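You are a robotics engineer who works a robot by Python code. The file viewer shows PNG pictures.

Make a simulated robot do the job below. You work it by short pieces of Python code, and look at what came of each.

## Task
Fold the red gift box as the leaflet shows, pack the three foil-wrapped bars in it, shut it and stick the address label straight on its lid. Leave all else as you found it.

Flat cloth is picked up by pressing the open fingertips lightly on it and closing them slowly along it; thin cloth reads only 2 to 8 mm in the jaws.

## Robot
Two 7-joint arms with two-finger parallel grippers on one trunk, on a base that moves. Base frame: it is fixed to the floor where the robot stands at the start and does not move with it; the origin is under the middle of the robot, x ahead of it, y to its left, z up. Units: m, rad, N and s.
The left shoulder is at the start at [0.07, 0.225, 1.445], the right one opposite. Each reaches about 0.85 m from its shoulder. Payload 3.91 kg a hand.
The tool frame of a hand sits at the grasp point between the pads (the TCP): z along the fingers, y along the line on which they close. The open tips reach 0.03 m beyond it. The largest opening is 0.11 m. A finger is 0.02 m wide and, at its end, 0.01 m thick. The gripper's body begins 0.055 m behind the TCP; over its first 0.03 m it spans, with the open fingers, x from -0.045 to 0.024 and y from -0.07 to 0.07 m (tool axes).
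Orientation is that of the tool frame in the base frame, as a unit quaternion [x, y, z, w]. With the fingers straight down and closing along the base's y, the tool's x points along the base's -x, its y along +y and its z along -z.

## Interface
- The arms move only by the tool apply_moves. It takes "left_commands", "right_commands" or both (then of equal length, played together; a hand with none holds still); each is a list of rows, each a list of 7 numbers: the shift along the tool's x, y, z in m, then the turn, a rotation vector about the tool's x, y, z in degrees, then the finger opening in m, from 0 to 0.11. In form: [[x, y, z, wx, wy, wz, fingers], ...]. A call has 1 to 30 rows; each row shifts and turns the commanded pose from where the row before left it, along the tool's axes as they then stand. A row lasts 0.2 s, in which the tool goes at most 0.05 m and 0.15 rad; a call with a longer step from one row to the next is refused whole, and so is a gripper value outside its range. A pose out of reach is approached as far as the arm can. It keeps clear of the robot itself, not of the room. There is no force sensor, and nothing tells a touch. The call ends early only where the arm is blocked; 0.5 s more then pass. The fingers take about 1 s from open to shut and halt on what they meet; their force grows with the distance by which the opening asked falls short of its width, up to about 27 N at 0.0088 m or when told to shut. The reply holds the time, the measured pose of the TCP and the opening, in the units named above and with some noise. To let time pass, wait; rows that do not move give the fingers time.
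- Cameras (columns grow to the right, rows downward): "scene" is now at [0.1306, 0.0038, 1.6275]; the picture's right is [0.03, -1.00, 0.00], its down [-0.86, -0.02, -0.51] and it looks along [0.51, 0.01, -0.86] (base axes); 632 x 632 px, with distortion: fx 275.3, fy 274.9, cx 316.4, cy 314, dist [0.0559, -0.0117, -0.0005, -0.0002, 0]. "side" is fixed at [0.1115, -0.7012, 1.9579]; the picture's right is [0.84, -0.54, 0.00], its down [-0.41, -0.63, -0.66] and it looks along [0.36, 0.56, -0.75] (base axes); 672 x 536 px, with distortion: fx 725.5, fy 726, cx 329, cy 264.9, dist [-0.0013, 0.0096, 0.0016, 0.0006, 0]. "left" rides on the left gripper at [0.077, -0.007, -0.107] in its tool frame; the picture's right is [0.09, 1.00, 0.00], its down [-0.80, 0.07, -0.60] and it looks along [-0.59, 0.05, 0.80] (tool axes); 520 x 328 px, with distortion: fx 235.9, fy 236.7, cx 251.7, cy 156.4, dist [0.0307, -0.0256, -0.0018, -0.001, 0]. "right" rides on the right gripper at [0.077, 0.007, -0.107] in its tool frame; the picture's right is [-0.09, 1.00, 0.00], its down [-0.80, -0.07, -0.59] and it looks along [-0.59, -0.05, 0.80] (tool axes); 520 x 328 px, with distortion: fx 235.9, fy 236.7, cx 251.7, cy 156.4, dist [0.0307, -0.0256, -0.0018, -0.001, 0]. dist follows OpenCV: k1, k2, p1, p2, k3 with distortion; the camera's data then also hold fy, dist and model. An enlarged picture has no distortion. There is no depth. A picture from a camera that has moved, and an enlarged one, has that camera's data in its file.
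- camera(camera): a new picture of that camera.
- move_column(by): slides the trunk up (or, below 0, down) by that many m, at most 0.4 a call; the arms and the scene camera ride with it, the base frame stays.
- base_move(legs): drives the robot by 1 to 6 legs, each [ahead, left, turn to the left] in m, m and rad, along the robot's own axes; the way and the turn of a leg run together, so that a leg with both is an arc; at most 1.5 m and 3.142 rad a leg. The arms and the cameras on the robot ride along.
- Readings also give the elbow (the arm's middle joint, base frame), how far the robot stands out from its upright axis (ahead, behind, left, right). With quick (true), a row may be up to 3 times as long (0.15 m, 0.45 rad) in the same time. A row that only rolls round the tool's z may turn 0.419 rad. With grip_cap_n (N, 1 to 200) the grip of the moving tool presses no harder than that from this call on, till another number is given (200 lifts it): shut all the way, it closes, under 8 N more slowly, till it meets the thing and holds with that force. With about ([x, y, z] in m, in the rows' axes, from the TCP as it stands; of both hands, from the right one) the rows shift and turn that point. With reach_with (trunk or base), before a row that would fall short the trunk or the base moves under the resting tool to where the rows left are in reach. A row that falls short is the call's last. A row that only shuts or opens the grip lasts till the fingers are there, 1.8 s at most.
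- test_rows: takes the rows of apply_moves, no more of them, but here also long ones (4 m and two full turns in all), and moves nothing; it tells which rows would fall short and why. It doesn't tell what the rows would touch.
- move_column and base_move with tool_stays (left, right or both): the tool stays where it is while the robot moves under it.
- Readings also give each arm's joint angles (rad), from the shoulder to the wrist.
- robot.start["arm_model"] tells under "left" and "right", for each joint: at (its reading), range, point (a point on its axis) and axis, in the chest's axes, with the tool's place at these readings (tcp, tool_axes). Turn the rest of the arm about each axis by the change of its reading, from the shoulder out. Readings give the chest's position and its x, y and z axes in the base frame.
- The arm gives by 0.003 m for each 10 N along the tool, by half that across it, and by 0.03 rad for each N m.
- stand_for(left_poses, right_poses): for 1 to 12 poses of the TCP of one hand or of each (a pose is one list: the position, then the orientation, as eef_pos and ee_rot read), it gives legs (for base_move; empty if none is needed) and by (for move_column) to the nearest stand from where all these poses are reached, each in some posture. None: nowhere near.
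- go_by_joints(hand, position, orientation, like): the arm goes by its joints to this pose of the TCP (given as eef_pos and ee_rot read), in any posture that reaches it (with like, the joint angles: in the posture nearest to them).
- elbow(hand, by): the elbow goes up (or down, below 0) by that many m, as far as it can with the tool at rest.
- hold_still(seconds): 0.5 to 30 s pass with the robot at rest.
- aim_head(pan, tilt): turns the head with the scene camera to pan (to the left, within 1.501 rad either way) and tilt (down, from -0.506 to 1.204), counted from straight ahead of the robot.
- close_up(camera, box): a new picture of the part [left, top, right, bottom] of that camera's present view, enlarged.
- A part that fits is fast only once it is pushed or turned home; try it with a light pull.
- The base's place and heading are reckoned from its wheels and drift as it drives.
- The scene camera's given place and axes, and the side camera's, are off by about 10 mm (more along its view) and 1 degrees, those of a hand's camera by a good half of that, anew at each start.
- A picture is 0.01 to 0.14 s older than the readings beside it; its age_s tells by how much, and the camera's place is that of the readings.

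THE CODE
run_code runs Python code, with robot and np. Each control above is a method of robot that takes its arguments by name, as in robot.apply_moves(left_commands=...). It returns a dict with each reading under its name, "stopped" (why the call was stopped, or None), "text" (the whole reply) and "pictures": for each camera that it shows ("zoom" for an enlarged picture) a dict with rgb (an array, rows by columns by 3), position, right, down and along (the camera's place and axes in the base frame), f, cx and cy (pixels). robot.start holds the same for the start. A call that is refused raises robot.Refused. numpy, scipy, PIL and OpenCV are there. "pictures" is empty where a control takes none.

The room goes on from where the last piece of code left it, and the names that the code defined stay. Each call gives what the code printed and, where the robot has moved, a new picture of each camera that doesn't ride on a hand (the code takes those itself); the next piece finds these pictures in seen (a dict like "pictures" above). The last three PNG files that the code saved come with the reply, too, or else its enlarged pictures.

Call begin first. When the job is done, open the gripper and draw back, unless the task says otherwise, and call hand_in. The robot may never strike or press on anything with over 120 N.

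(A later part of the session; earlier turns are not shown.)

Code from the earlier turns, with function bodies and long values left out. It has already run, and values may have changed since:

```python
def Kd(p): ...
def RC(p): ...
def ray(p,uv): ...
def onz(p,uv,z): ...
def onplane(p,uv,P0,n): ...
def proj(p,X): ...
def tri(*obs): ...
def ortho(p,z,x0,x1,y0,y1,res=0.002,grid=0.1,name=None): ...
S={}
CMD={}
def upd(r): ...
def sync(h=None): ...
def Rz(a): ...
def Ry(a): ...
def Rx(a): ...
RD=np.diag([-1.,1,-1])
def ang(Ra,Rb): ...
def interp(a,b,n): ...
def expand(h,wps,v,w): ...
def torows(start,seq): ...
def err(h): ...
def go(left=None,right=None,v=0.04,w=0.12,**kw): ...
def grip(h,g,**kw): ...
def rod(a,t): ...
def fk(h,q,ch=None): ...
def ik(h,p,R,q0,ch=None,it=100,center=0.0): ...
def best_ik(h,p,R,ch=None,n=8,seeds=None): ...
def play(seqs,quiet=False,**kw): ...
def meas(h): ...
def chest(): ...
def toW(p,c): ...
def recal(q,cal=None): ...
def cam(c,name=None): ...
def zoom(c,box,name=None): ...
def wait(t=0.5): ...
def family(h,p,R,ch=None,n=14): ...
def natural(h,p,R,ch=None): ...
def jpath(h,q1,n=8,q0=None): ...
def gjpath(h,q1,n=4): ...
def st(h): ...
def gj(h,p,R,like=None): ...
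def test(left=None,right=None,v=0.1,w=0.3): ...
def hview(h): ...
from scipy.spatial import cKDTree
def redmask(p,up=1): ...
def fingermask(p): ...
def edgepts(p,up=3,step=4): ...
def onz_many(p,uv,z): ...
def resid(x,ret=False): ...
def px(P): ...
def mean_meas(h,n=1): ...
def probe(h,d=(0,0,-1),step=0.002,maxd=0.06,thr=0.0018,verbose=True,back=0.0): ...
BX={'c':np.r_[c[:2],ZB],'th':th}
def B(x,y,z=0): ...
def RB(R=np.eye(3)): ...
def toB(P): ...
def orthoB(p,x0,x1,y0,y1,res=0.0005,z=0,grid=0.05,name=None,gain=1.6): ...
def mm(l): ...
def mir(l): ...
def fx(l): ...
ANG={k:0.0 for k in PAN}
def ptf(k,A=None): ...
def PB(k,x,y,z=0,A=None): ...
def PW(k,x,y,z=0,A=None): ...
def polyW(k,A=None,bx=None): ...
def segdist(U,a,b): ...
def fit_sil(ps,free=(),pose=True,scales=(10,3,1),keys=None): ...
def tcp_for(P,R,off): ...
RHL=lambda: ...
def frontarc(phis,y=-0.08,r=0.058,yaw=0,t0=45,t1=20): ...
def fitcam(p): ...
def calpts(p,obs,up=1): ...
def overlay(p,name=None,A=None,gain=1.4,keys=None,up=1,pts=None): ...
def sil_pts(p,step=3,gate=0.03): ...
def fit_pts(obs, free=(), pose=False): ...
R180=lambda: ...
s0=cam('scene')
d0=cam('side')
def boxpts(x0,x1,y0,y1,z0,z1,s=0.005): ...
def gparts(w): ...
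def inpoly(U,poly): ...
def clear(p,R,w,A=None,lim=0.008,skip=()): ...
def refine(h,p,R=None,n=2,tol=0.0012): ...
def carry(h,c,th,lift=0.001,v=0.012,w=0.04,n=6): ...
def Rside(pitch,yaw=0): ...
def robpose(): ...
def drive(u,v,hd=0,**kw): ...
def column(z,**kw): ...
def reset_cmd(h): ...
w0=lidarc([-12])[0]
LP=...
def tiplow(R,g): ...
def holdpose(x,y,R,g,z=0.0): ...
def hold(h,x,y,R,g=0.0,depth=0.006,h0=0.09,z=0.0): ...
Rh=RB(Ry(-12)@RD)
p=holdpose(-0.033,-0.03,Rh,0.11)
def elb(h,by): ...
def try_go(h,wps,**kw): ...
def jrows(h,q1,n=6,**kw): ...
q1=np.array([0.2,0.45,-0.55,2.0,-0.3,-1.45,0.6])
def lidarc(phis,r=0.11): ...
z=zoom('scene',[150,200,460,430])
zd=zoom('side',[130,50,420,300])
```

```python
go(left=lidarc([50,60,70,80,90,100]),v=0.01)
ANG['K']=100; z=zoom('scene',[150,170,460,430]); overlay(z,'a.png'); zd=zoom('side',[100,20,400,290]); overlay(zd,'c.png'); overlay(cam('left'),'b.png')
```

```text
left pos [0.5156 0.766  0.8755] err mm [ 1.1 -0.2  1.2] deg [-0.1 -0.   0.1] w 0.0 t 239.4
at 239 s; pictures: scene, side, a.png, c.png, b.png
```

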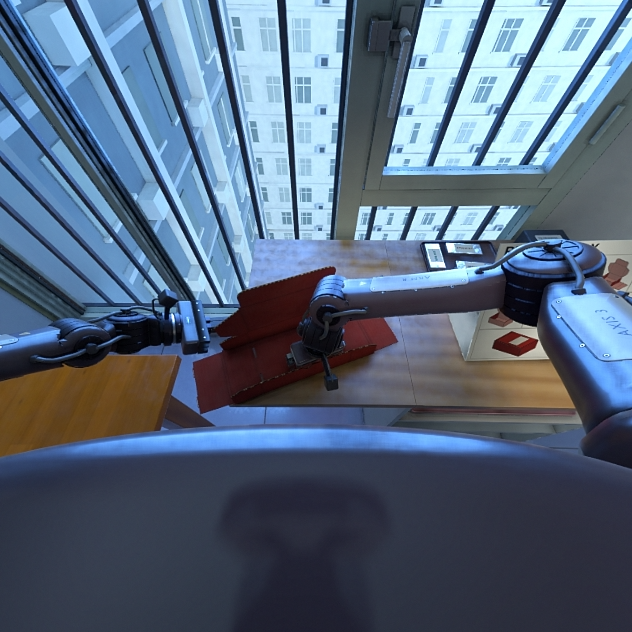

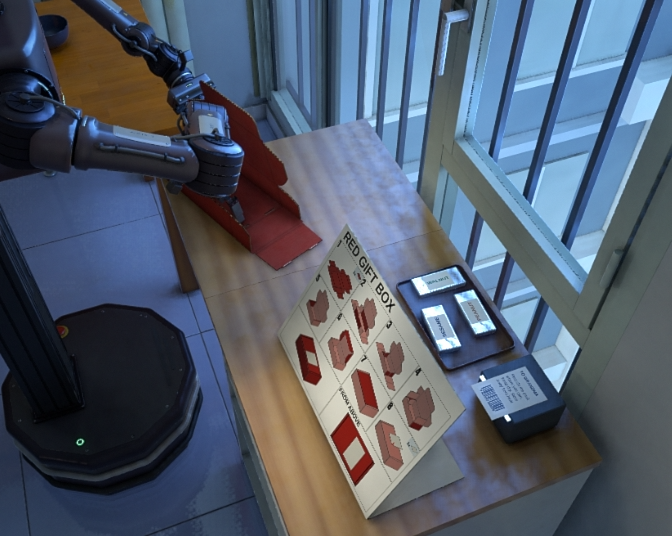

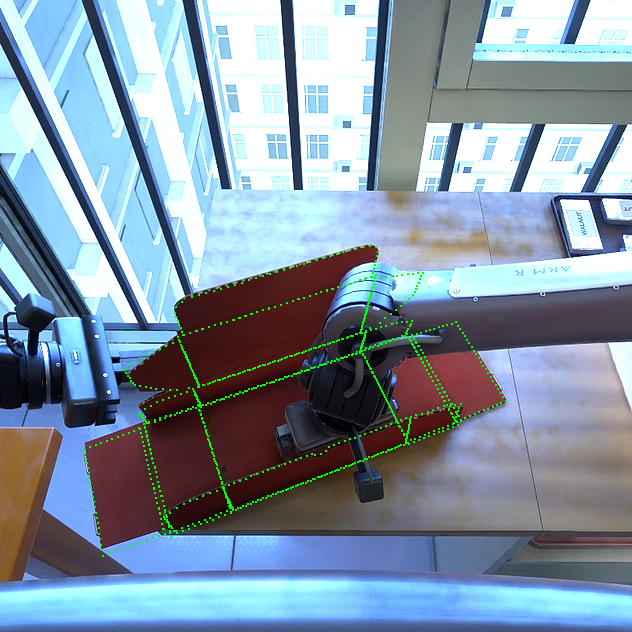

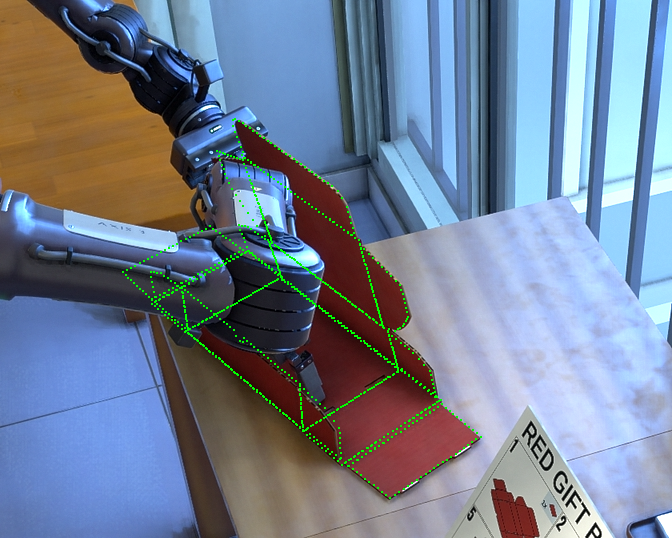

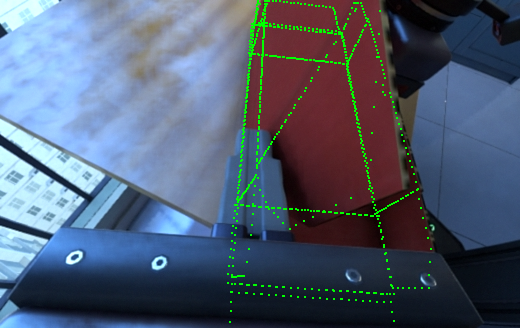

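```python
go(left=lidarc([85,70,55,42]),v=0.015)
go(right=[(CMD['right'][0]+[0,0,0.095],None)],v=0.03)
Rw=RB(Rx(15)@Rz(90)@RD); pw=holdpose(0.0,-0.232,Rw,0.10)
test(right=[(pw+[0,0,0.10],Rw,0.10),(pw,Rw)])
Rw2=RB(Rx(15)@Rz(-90)@RD); pw2=holdpose(0.0,-0.24,Rw2,0.10)
test(right=[(pw2+[0,0,0.10],Rw2,0.10),(pw2,Rw2)])
for k in (90,120,140):
    A=dict(ANG);A['K']=k; print(k,clear(pw,Rw,0.10,A,lim=0.02),clear(pw2,Rw2,0.10,A,lim=0.02))
ANG['K']=55; z=zoom('scene',[150,170,460,430]); zd=zoom('side',[100,20,400,290]); fit_sil([z,zd],free=['K','lid']); overlay(z,'a.png'); overlay(zd,'c.png'); st('right')
```

```text
left pos [0.602  0.8092 0.8297] err mm [0.3 0.2 0.8] deg [ 0.1 -0.1  0.1] w 0.0 t 241.6
right pos [0.4772 0.5724 0.8719] err mm [ 0.4 -0.5 -0.8] deg [-0.2  0.1  0. ] w 0.11 t 243.5
every row is in reach
right hand would fall short: row 4, 5, 6, 7 (row 4: joint 5, 7 at its end (1 is at the shoulder); short by 0.023 m and 0.192 rad; another posture of the arm reaches the last pose; with reach_with the robot looks for a place from which the rows are in reach)
90 {'f+:iR': 0, 'f+:table': 2, 'f-:iR': 0, 'f-:table': 2} {'f+:iR': 0, 'f+:table': 2, 'f-:iR': 0, 'f-:table': 2}
120 {'f+:iR': 0, 'f+:table': 2, 'f-:iR': 0, 'f-:table': 2} {'f+:iR': 0, 'f+:table': 2, 'f-:iR': 0, 'f-:table': 2, 'cam:dR': 6}
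140 {'f+:iR': 0, 'f+:table': 2, 'f-:iR': 0, 'f-:table': 2} {'f+:iR': 0, 'f+:table': 2, 'f-:iR': 0, 'f-:table': 2}
box [0.5037 0.615  0.7525] 20.96 {'K': np.float64(52.7), 'lid': np.float64(3.8)} med 0.64
right [ 1.39  0.35 -1.74  1.86 -1.3  -0.42  2.65] elbow [0.4247 0.272  1.1837] chest z 1.2382
at 243 s; pictures: scene, side, a.png, c.png
```

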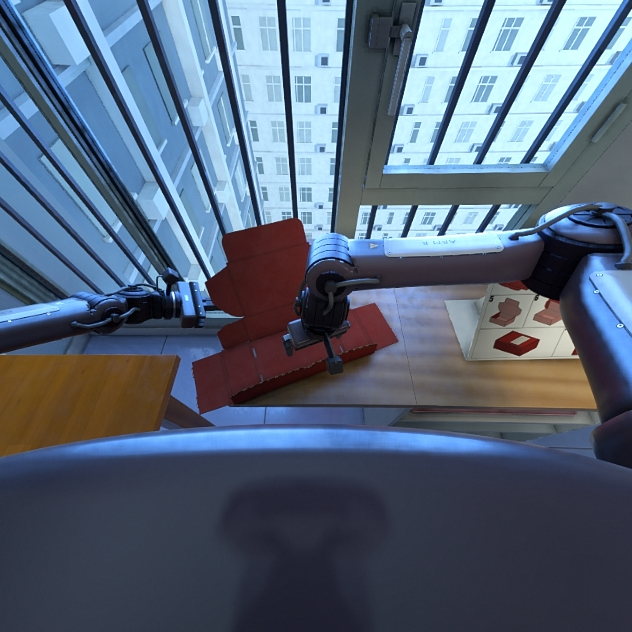

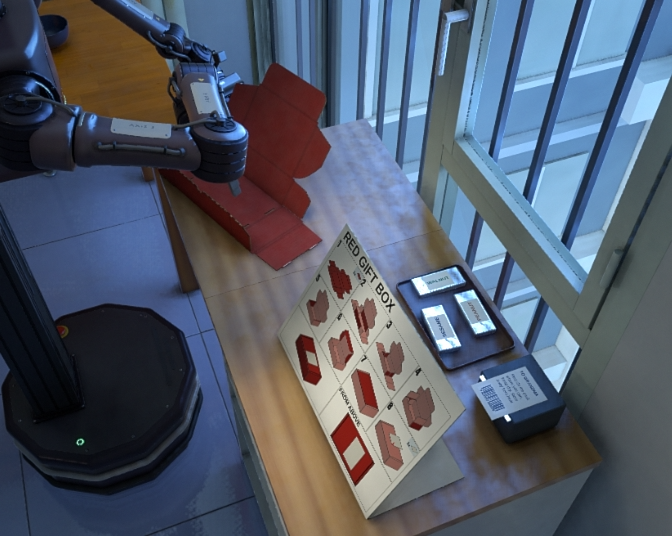

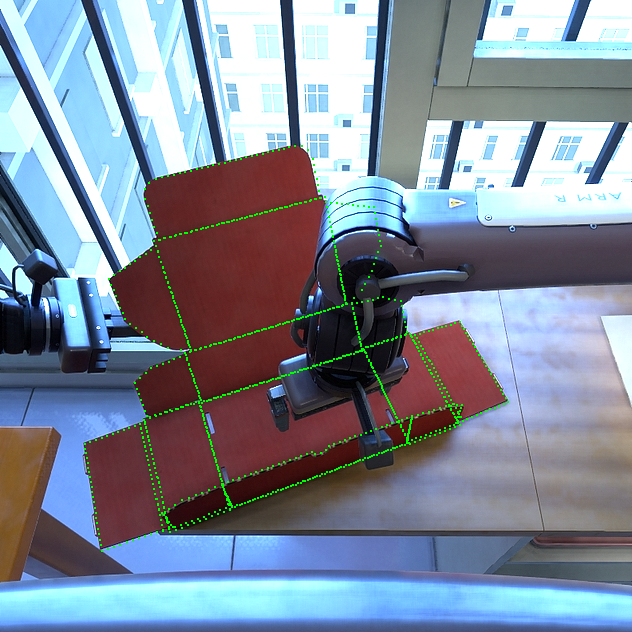

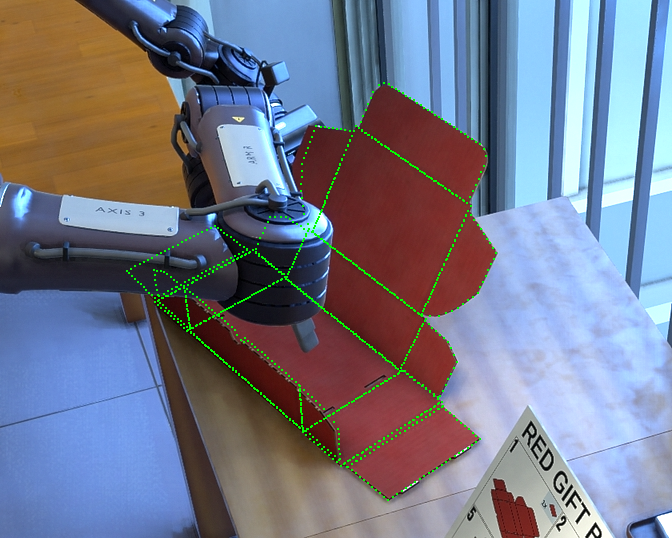

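```python
LF=[tri((s0,a),(d0,b))[0] for a,b in [((425,344),(278,334)),((449,239),(348,224)),((626,234),(466,409))]]; LF.append(LF[0]+LF[2]-LF[1]); print(np.array(LF))
LFP=np.array([LF[0]+(LF[1]-LF[0])*s+(LF[3]-LF[0])*t for s in np.linspace(0,1,15) for t in np.linspace(0,1,20)])
def armclear(h):
    p_,R_,pts,_=fk(h,S[h+'_joint angles']); P=np.vstack([np.linspace(a,b,10) for a,b in zip(pts[1:],list(pts[2:])+[p_])]); return round(float(cKDTree(LFP).query(P)[0].min()),3)
go(right=[(B(-0.03,-0.15,0.13),RB(Rx(8)@Rz(30)@RD),0.10)]); print(armclear('right'))
hold('right',0.0,-0.232,Rw,0.10,depth=0.007,h0=0.09); st('right'); print(armclear('right'))
go(left=lidarc([50,60,70,80,90,100,110,120,130,140]),v=0.01); wait(1.5)
ANG['K']=135; ANG['lid']=10; z=zoom('scene',[150,200,460,460]); zd=zoom('side',[80,30,380,300]); fit_sil([z,zd],free=['K','lid']); overlay(z,'a.png'); overlay(zd,'c.png')
```

```text
[[ 0.4806  0.1776  0.7585]
 [ 0.6285  0.1792  1.0207]
 [ 0.6437 -0.2349  1.0191]
 [ 0.4958 -0.2364  0.7569]]
right pos [0.5292 0.4658 0.8843] err mm [-0.1  1.6  1.8] deg [ 0.1 -0.1  0.2] w 0.0998 t 245.0
0.262
right pos [0.5894 0.3906 0.7839] err mm [-1.6 -0.8  7.1] deg [ 0.1 -0.1 -0. ] w 0.0998 t 249.0
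right [ 1.42  0.58 -2.01  1.24 -0.95  0.29  0.33] elbow [0.3967 0.2034 1.19  ] chest z 1.2361
0.16
left pos [0.4528 0.7414 0.8457] err mm [-1.1  1.5  1.3] deg [ 0.4 -0.   0.3] w 0.0 t 253.4
box [0.4998 0.6148 0.7525] 22.69 {'K': np.float64(134.4), 'lid': np.float64(3.5)} med 0.56
at 255 s; pictures: scene, side, a.png, c.png
```

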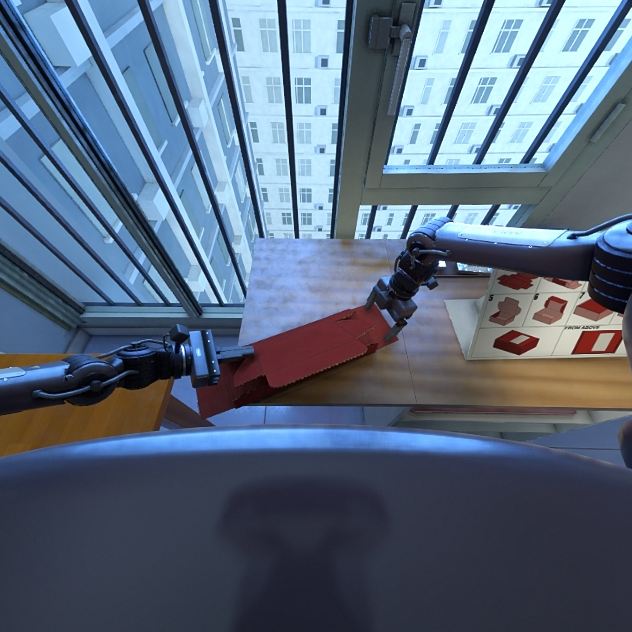

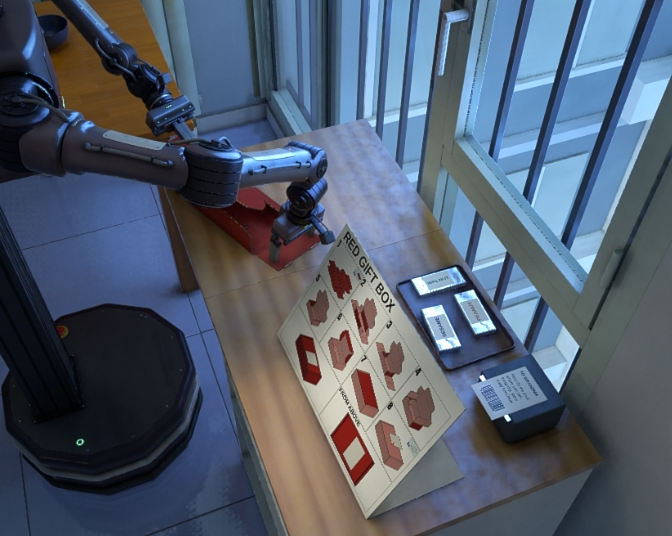

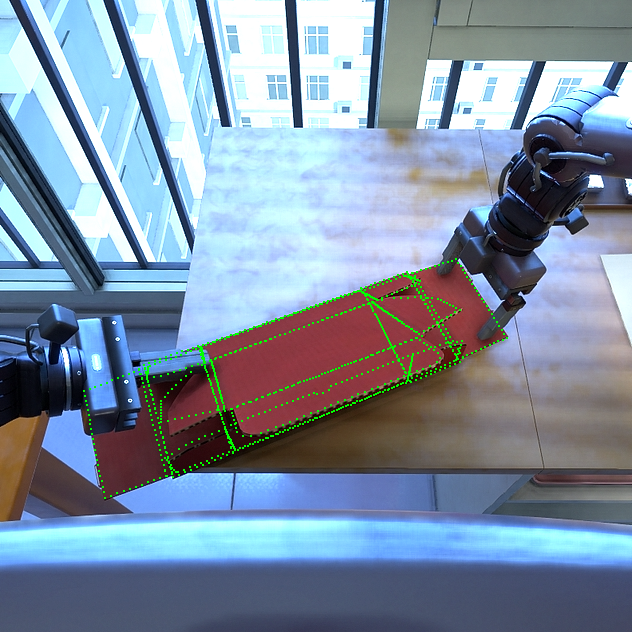

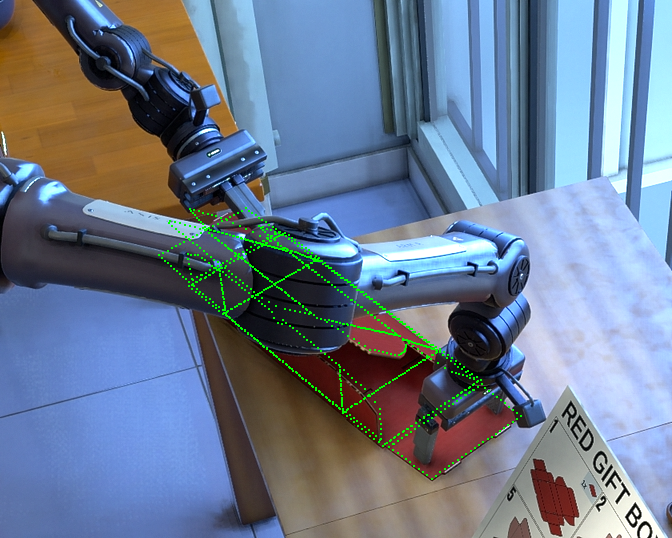

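```python
go(left=lidarc([128,115,100,88,75]),v=0.012); wait(1.5)
ANG['K']=90; ANG['lid']=2; z=zoom('scene',[150,170,460,430]); zd=zoom('side',[100,20,400,290]); fit_sil([z,zd],free=['K','lid','dL']); overlay(z,'a.png'); overlay(zd,'c.png'); overlay(cam('right'),'b.png',up=1.5)
```

```text
left pos [0.5526 0.7835 0.8666] err mm [-1.4  0.3  0. ] deg [-0.2  0.  -0.1] w 0.0 t 258.2
box [0.4977 0.6129 0.7525] 22.97 {'K': np.float64(96.0), 'lid': np.float64(-13.6), 'dL': np.float64(-0.7)} med 1.37
at 260 s; pictures: scene, side, a.png, c.png, b.png
```

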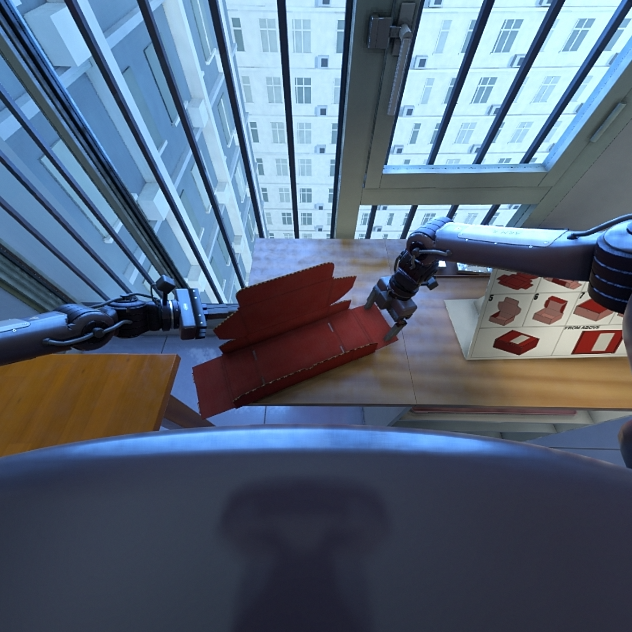

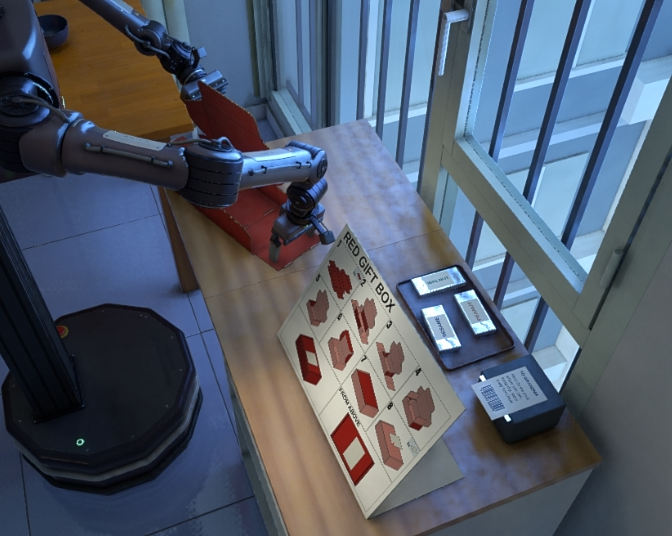

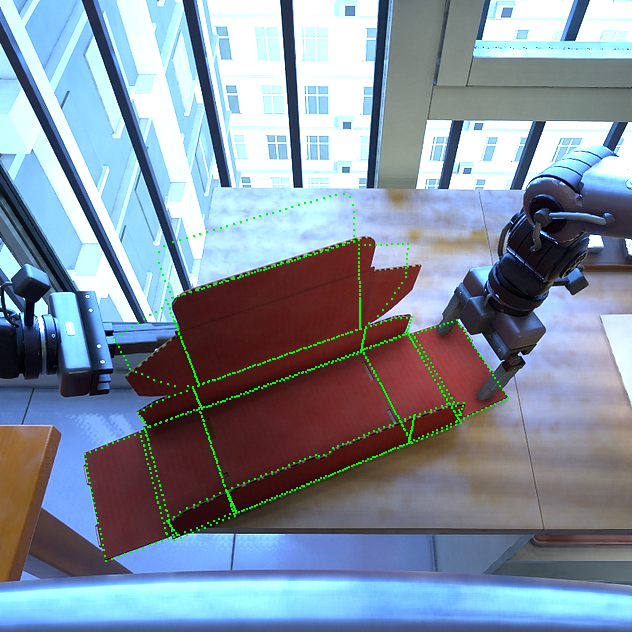

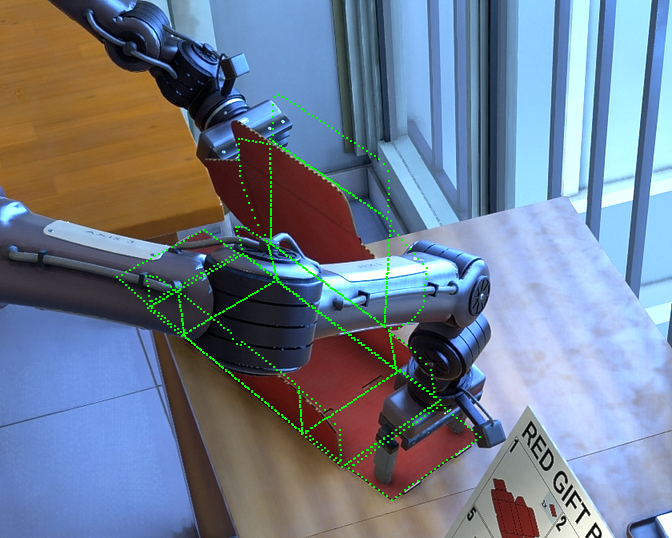

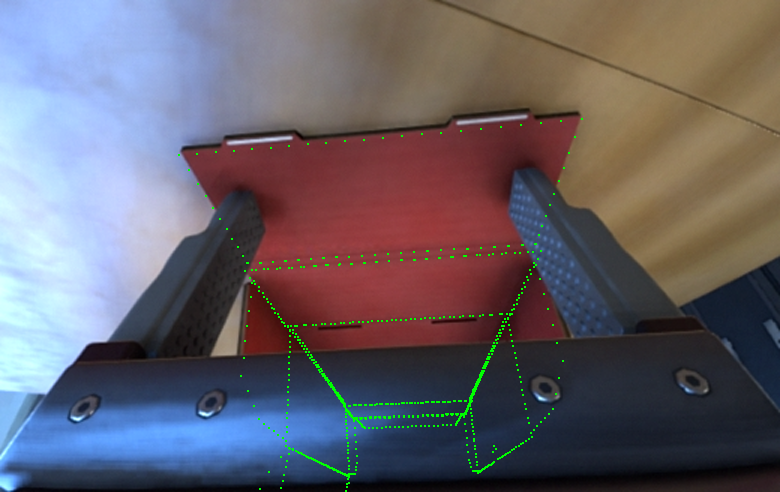

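```python
ANG['K']=96; ANG['lid']=6; ANG['dL']=0; fit_sil([z,zd],free=['K','lid','dL','tuck'],scales=(3,1))
def lidback(phis,r=0.2,yt=0.08):
    w=[]
    for ph in phis:
        R=Rside(24); a=np.radians(ph); n=np.array([-np.sin(a),0,np.cos(a)]); P=np.array([0.074+r*np.cos(a),yt,-0.001+r*np.sin(a)])+n*0.013
        w.append((tcp_for(B(*P),R,[0,0,0.03]),R,0.0))
    return w
w=lidback([112])[0]; out=RB()@[0,0.11,0]
path=[(CMD['left'][0]+RB()@[0,0.085,0.0],None),(w[0]+out,w[1]),w]
print(clear(*w,lim=0.015)); test(left=path+lidback([100,90,80,70,60]))
go(left=path); go(left=lidback([100,90,80,70,62]),v=0.012); wait(1)
ANG['K']=68; ANG['lid']=-10; zd=zoom('side',[100,20,400,290]); z=zoom('scene',[150,170,460,430]); fit_sil([z,zd],free=['K','lid']); overlay(z,'a.png')
go(left=lidback([75,90,108]),v=0.015); wait(1)
ANG['K']=90; ANG['lid']=3; z=zoom('scene',[150,170,460,430]); zd=zoom('side',[100,20,400,290]); fit_sil([z,zd],free=['K','lid']); overlay(z,'b.png'); overlay(zd,'c.png')
```

```text
box [0.4975 0.6135 0.7525] 23.05 {'K': np.float64(95.5), 'lid': np.float64(4.2), 'dL': np.float64(13.9), 'tuck': np.float64(-0.0)} med 0.75
{'body:dL': 10}
every row is in reach
left pos [0.4436 0.7085 0.9451] err mm [0.1 1.2 0.8] deg [-0.   0.1 -0.1] w 0.0 t 262.9
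left pos [0.5983 0.7734 0.946 ] err mm [-1.1 -0.1 -0.4] deg [ 0.   0.1 -0. ] w 0.0 t 266.7
box [0.4983 0.6132 0.7525] 22.96 {'K': np.float64(60.2), 'lid': np.float64(2.6)} med 0.74
left pos [0.4558 0.7118 0.949 ] err mm [-0.4 -0.2 -0.9] deg [0.  0.1 0.1] w 0.0 t 270.4
box [0.4982 0.6136 0.7525] 22.99 {'K': np.float64(73.0), 'lid': np.float64(-0.0)} med 0.83
at 271 s; pictures: scene, side, a.png, b.png, c.png
```

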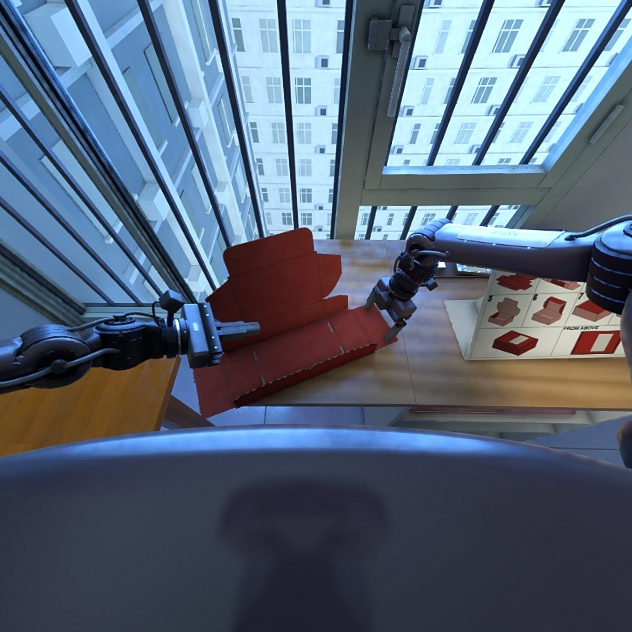

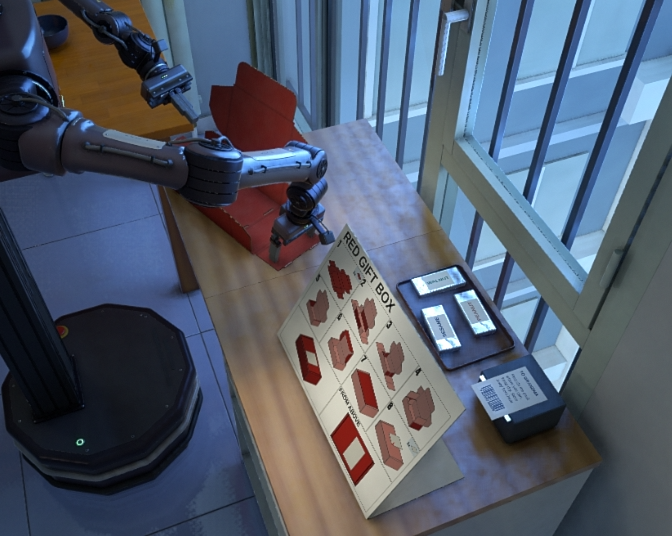

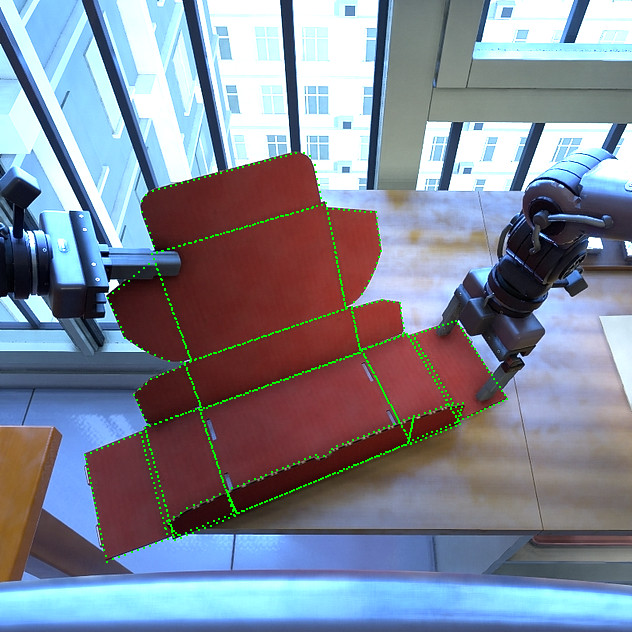

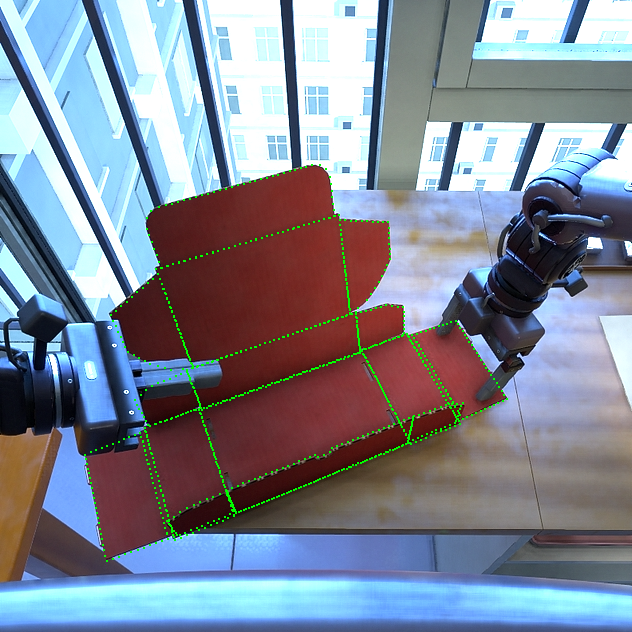

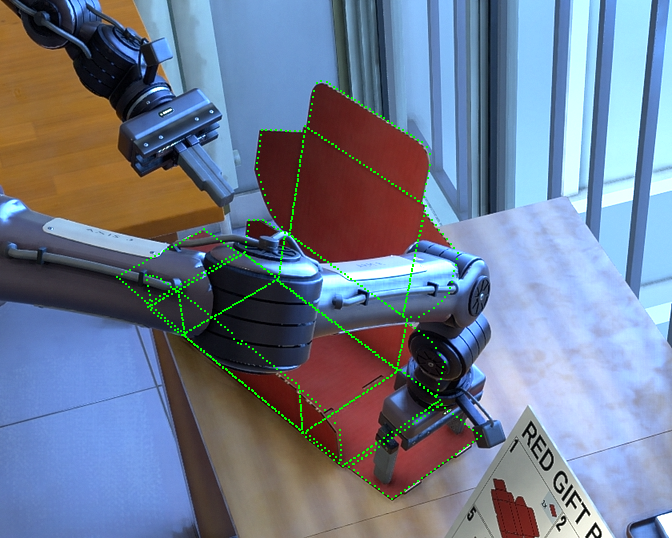

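```python
def frame(z,x):
    z=np.array(z,float); z/=np.linalg.norm(z); x=np.array(x,float); x-=z*(x@z); x/=np.linalg.norm(x); return np.c_[x,np.cross(z,x),z]
def onpanel(k,x,y,Rf,g=None,A=None,off=0.0,zz=-1,**ch):
    A=dict(A or ANG); A.update(ch); R=RB(ptf(k,A)[0]@Rf); return (PW(k,x,y,zz,A)-R[:,2]*off,R,g)
q=np.radians(20); RfD=frame([-np.sin(q),-np.cos(q),0],[1,0,0])
pre=onpanel('dL',222,142,RfD,0.035,off=0.07); gp=onpanel('dL',222,142,RfD,0.035)
print(clear(*gp,lim=0.012))
seq=[onpanel('dL',222,142,RfD,0.0,K=73+3*t,lid=-36*t,dL=14-30*t) for t in np.linspace(0,1,6)]
path=[(CMD['left'][0]+RB()@[0,0.12,0],None),pre,gp]; test(left=path+seq)
go(left=path[:2]); go(left=[gp],v=0.02); cam('left','b.png'); grip('left',0.0)
go(left=seq[1:],v=0.008,w=0.05); wait(1.0)
A=dict(ANG); A.update(K=76,lid=-36,dL=-16); overlay(zoom('scene',[150,170,460,430]),'a.png',A=A)
```

```text
{}
every row is in reach
left pos [0.5088 0.8417 0.9235] err mm [-2.   0.3  0.3] deg [-0.3 -0.2  0.2] w 0.035 t 273.4
left pos [0.5433 0.7864 0.8944] err mm [ 0.   0.7 -1.2] deg [-0.4 -0.3 -0.1] w 0.035 t 274.8
left pos [0.5434 0.7863 0.8943] err mm [ 0.2  0.5 -1.3] deg [-0.4  0.3 -0.1] w 0.0023 t 275.8
left pos [0.5877 0.8061 0.8609] err mm [ 0.4  2.1 -1.3] deg [ 0.3 -0.5  0.5] w 0.0023 t 280.2
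at 281 s; pictures: scene, side, b.png, a.png
```

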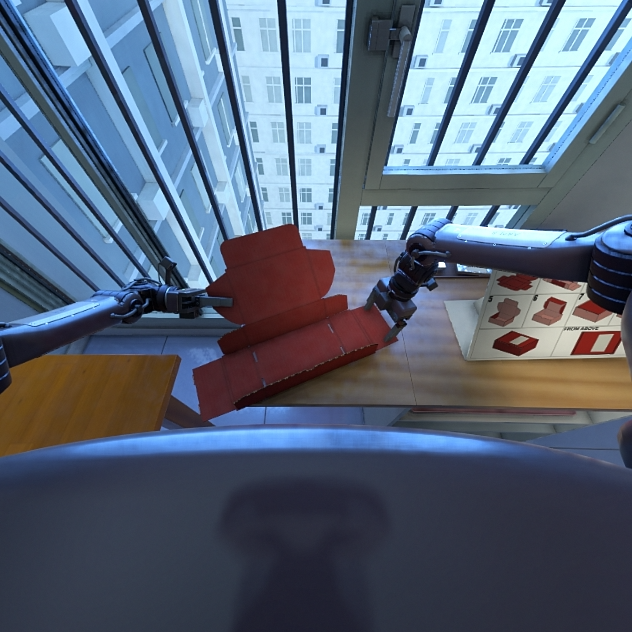

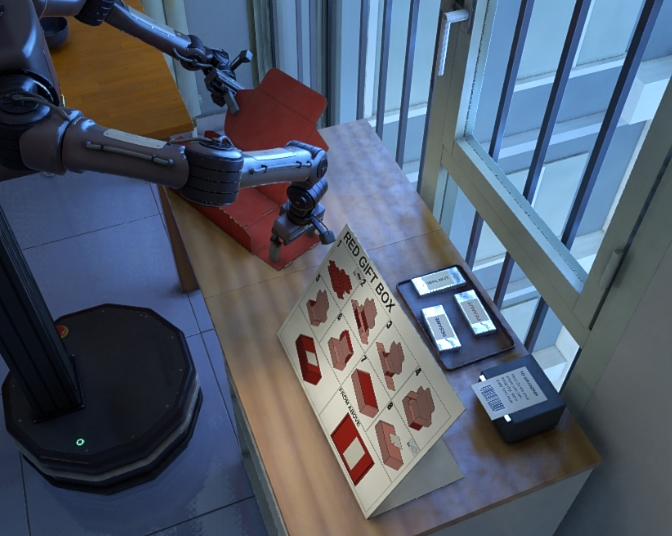

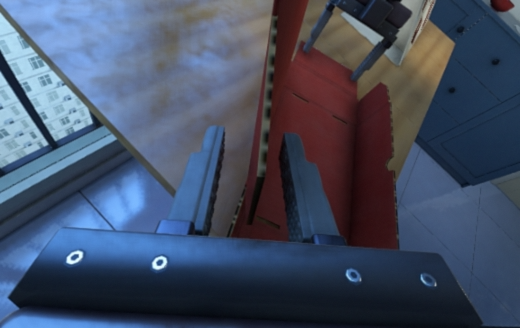

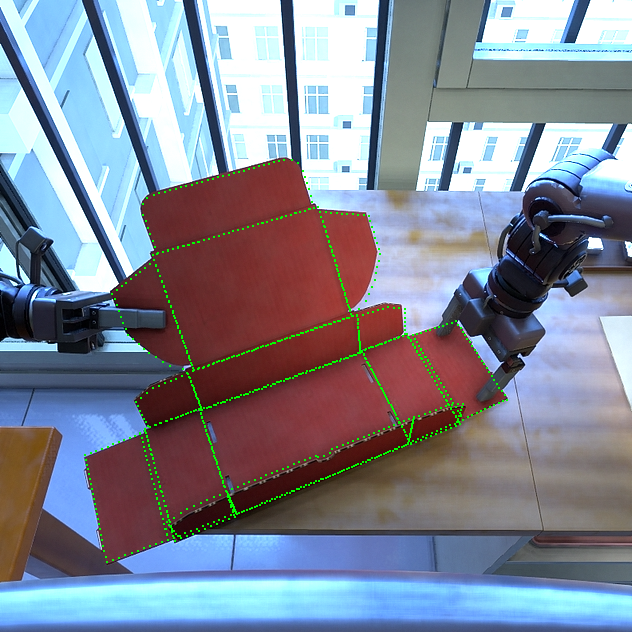

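```python
def cfgpath(k,x,y,Rf,g,keys,rows,n=3):
    out=[]
    for a,b in zip(rows[:-1],rows[1:]):
        for t in np.linspace(0,1,n+1)[1:]: out.append(onpanel(k,x,y,Rf,g,**{kk:aa+(bb-aa)*t for kk,aa,bb in zip(keys,a,b)}))
    return out
ks=['K','lid','dL']
s1=cfgpath('dL',222,142,RfD,0.0,ks,[(76,-36,-16),(95,-22,-4),(128,-20,-3)]); s2=cfgpath('dL',222,142,RfD,0.0,ks,[(128,-20,-3),(88,-15,-2)])
test(left=s1+s2)
go(left=s1,v=0.008,w=0.05); wait(1.0)
A=dict(ANG); A.update(K=128,lid=-20,dL=-3); overlay(zoom('scene',[150,170,460,430]),'a.png',A=A)
go(left=s2,v=0.01,w=0.06); grip('left',0.05); wait(1)
ANG.update(K=88,lid=-15,dL=-2)
z=zoom('scene',[150,170,460,430]); zd=zoom('side',[100,20,400,290]); fit_sil([z,zd],free=['K','lid','dL','dR'],scales=(3,1)); overlay(z,'b.png'); overlay(cam('left'),'c.png',up=1.5)
```

```text
every row is in reach
left pos [0.4498 0.7489 0.8828] err mm [-0.4  1.5  1.6] deg [-0.1 -0.6  0.3] w 0.0023 t 287.6
left pos [0.5355 0.7838 0.8951] err mm [ 0.6  0.4 -0.6] deg [-0.2 -0.2 -0.3] w 0.0023 t 291.8
left pos [0.5341 0.7846 0.8954] err mm [-0.8  1.2 -0.3] deg [ 0.1  0.1 -0.1] w 0.0505 t 293.1
box [0.4965 0.6129 0.7525] 23.36 {'K': np.float64(84.3), 'lid': np.float64(-9.7), 'dL': np.float64(-2.9), 'dR': np.float64(-1.5)} med 0.61
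at 294 s; pictures: scene, side, a.png, b.png, c.png
```

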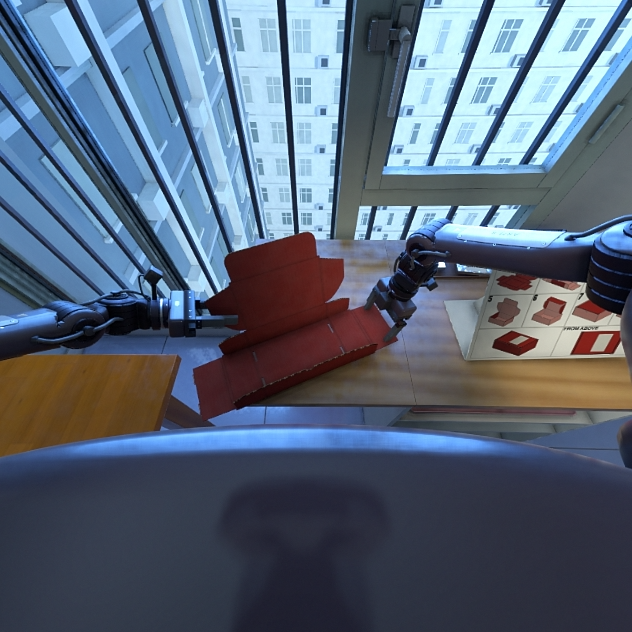

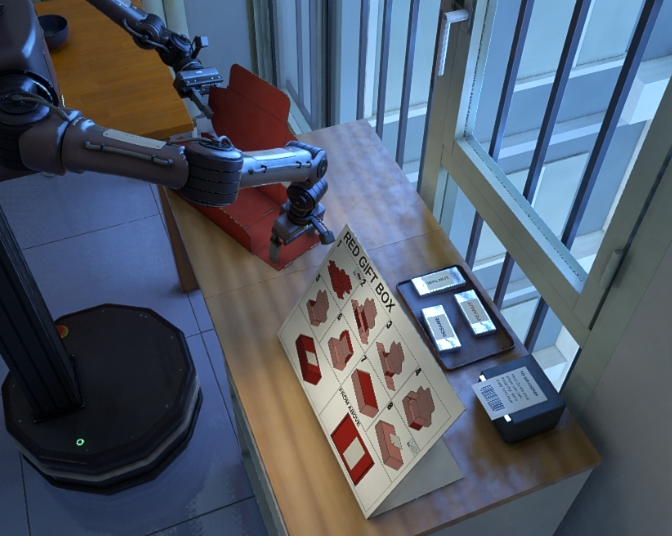

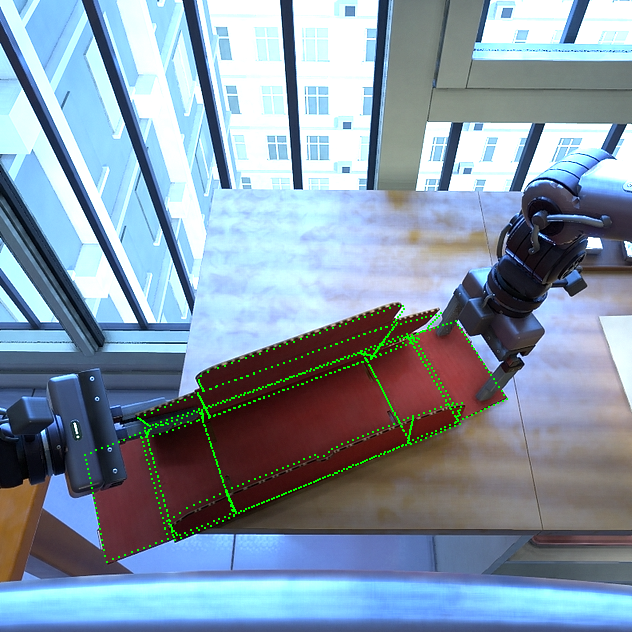

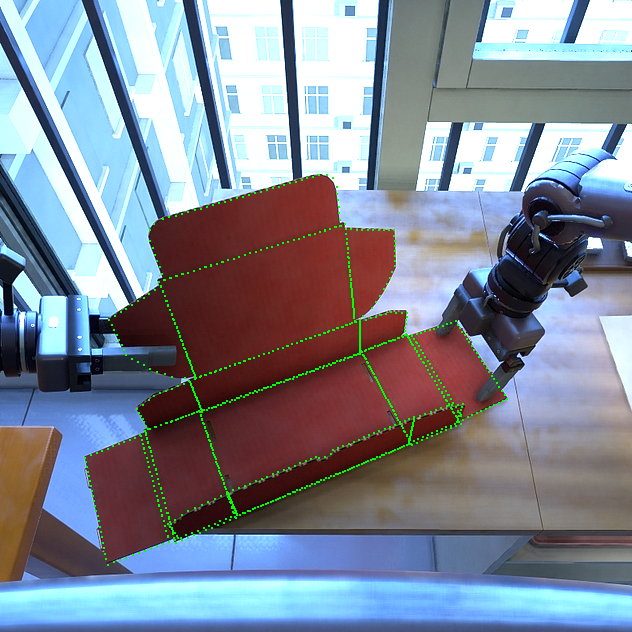

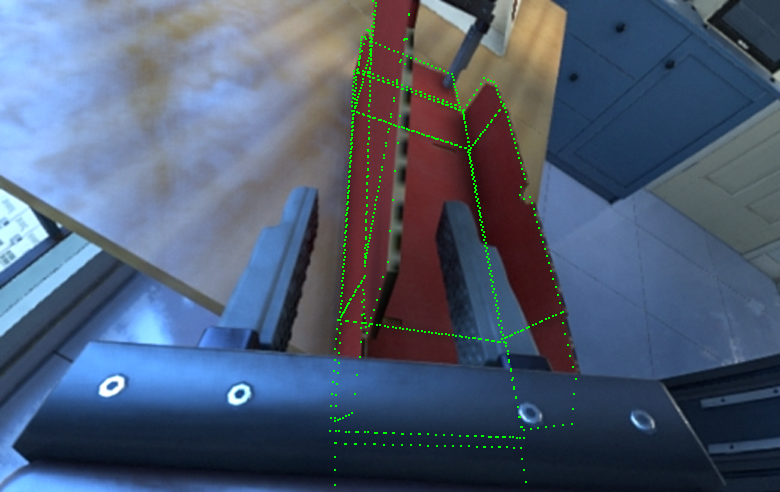

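```python
TIPC=np.array([[sx*0.009,sy*0.009,0.029] for sx in(-1,1) for sy in(-1,1)])
def pushpose(k,x,y,R,side=-1,gap=0.0,**ch):
    A=dict(ANG); A.update(ch); n=RB(ptf(k,A)[0])[:,2]*side   # normal of the pushed face
    P=PW(k,x,y,0 if side>0 else -2,A); d=(TIPC-[0,0,0.029])@R.T@n
    return (P+n*(gap-d.min())-R[:,2]*0.029,R,0.0)
def earL(k,betas):
    w=[]
    for b in betas:
        if k=='eKL': R=Rside(28,np.interp(b,[20,130],[0,30])); x=110
        else: R=Rside(np.interp(b,[0,90],[30,45]),np.interp(b,[20,130],[0,-15])); x=-110
        w.append(pushpose(k,x,163,R,**{k:b}))
    return w
def chk(k,angs,wps,lim=0.008,**base):
    for b,wp in zip(angs,wps):
        A=dict(ANG); A.update(base); A[k]=b; c=clear(wp[0],wp[1],wp[2],A,lim=lim); print(b,{kk:v for kk,v in c.items() if not(kk[0]=='f' and kk.endswith(':'+k))})
bs=[-15,0,20,45,70,90,110,133]
chk('eKL',bs,earL('eKL',bs)); chk('eFL',bs,earL('eFL',bs),eKL=90)
fw=[pushpose('F',-132,70,Rside(45),side=1,F=a) for a in (105,92,80,72)]; chk('F',(105,92,80,72),fw)
ANG['F']=92.5
```

```text
-15 {}
0 {}
20 {}
45 {}
70 {}
90 {}
110 {'body:eFL': 5}
133 {'body:eFL': 3}
-15 {}
0 {}
20 {}
45 {}
70 {}
90 {}
110 {}
133 {}
105 {}
92 {}
80 {}
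72 {}
at 294 s; pictures: none, as the robot has not moved
```

```python
def back(h,d): return (CMD[h][0]-CMD[h][1][:,2]*d,None)
fw=[pushpose('F',-132,70,Rside(45),side=1,F=a) for a in (108,92,80,73)]
path=[back('left',0.075),(B(-0.02,0.17,0.15),Rside(45),0.0),(fw[0][0]+[0,0,0.05],fw[0][1],0.0)]
e1=earL('eFL',[-18,0,15,30,45,60,75,90,105,120,133])
mid=[fw[1],fw[0],(fw[0][0]+[0,0,0.05],None),(e1[0][0]+[0,0,0.07],e1[0][1])]
test(left=path+fw+mid+e1)
go(left=path); go(left=fw,v=0.01); wait(0.7); go(left=mid,v=0.025); go(left=e1,v=0.008,w=0.06); wait(1)
A=dict(ANG); A.update(eFL=133,F=88); overlay(zoom('scene',[190,320,330,430]),'a.png',A=A)
go(left=earL('eFL',[115,95,72]),v=0.012); wait(1); ANG.update(eFL=90,F=88)
z=zoom('scene',[190,320,330,430]); overlay(z,'b.png'); overlay(cam('left'),'c.png',up=1.5)
```

```text
every row is in reach
left pos [0.4164 0.6763 0.8752] err mm [-2.7 -1.8  1.6] deg [-0.1  0.3  0. ] w 0.0003 t 296.7
left pos [0.3872 0.6644 0.8299] err mm [ 0.   0.1 -0.9] deg [-0.3  0.2  0.1] w 0.0003 t 299.2
left pos [0.333  0.7397 0.8728] err mm [-0.7 -1.4 -0.3] deg [-0.1 -0.2  0.4] w 0.0003 t 302.1
left pos [0.4326 0.7004 0.8061] err mm [-0.4 -1.3  0.1] deg [-0.3  0.2  0.2] w 0.0003 t 308.8
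left pos [0.4087 0.7491 0.8059] err mm [-1.2 -0.1  1. ] deg [-0.2  0.1  0.1] w 0.0003 t 311.5
at 312 s; pictures: scene, side, a.png, b.png, c.png
```

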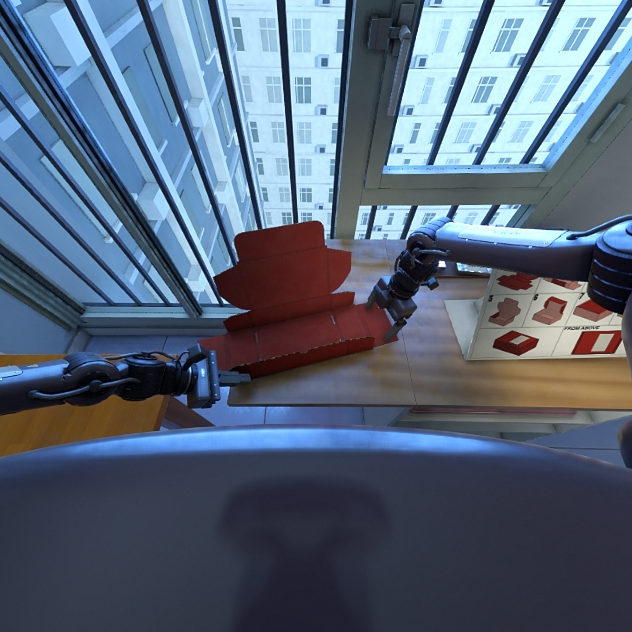

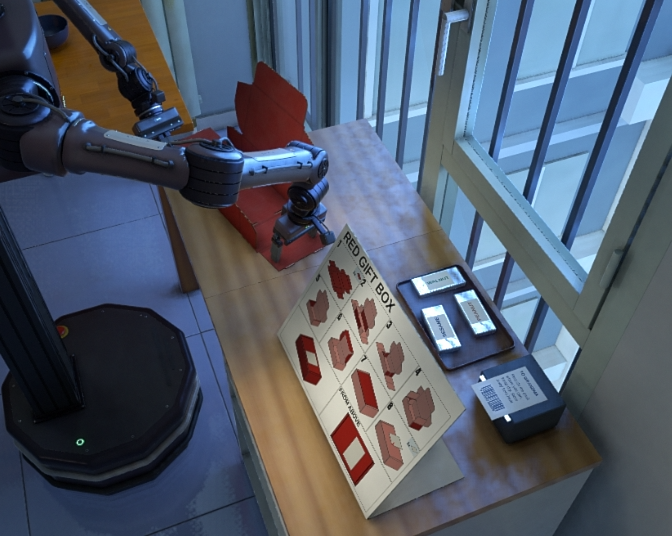

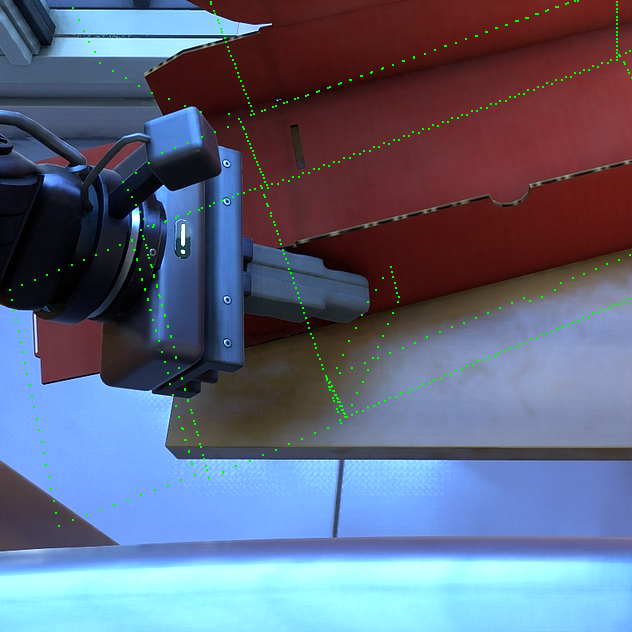

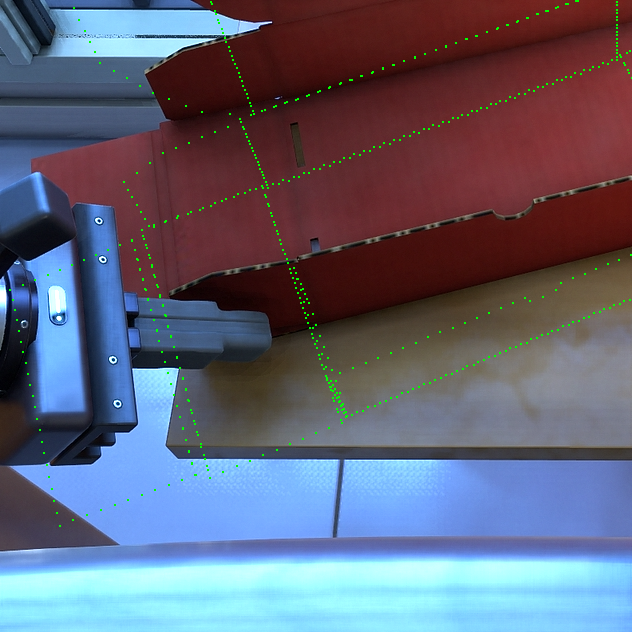

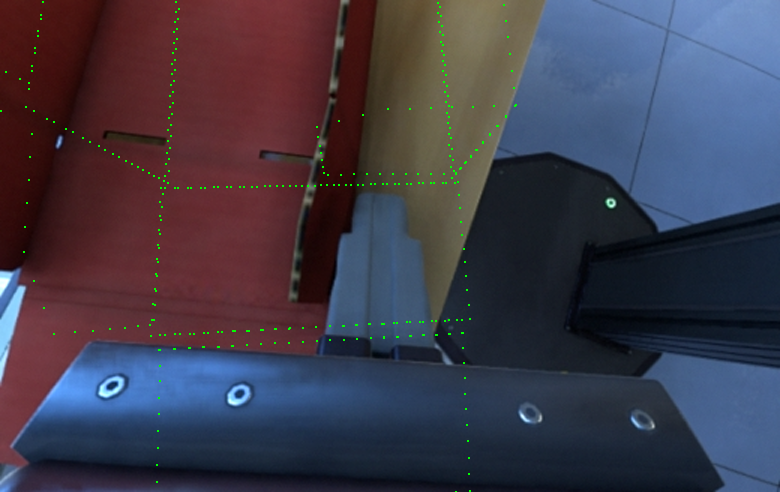

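```python
go(left=[(CMD['left'][0]+[-0.02,0.02,0.09],None)])
BX['th']=15; BX['c']=BX['c']+[0.03,0.012,0]; ANG.update(eFL=3,F=90)
z=zoom('scene',[150,170,460,430]); zd=zoom('side',[100,20,400,290]); fit_sil([z,zd]); fit_sil([z,zd],free=['K','lid'],scales=(3,1)); overlay(z,'a.png'); overlay(zd,'b.png'); overlay(cam('right'),'c.png',up=1.5)
print(err('right'))
```

```text
left pos [0.3897 0.7717 0.8955] err mm [-0.2  2.4  0.6] deg [0.1 0.1 0.2] w 0.0003 t 313.6
box [0.5366 0.6151 0.7525] 15.13 {} med 0.94
box [0.5428 0.6169 0.7525] 15.07 {'K': np.float64(89.9), 'lid': np.float64(-15.0)} med 0.77
(array([ 0.0041, -0.0028,  0.0077]), array([-0.335 , -0.2927, -0.5451]))
at 314 s; pictures: scene, side, a.png, b.png, c.png
```

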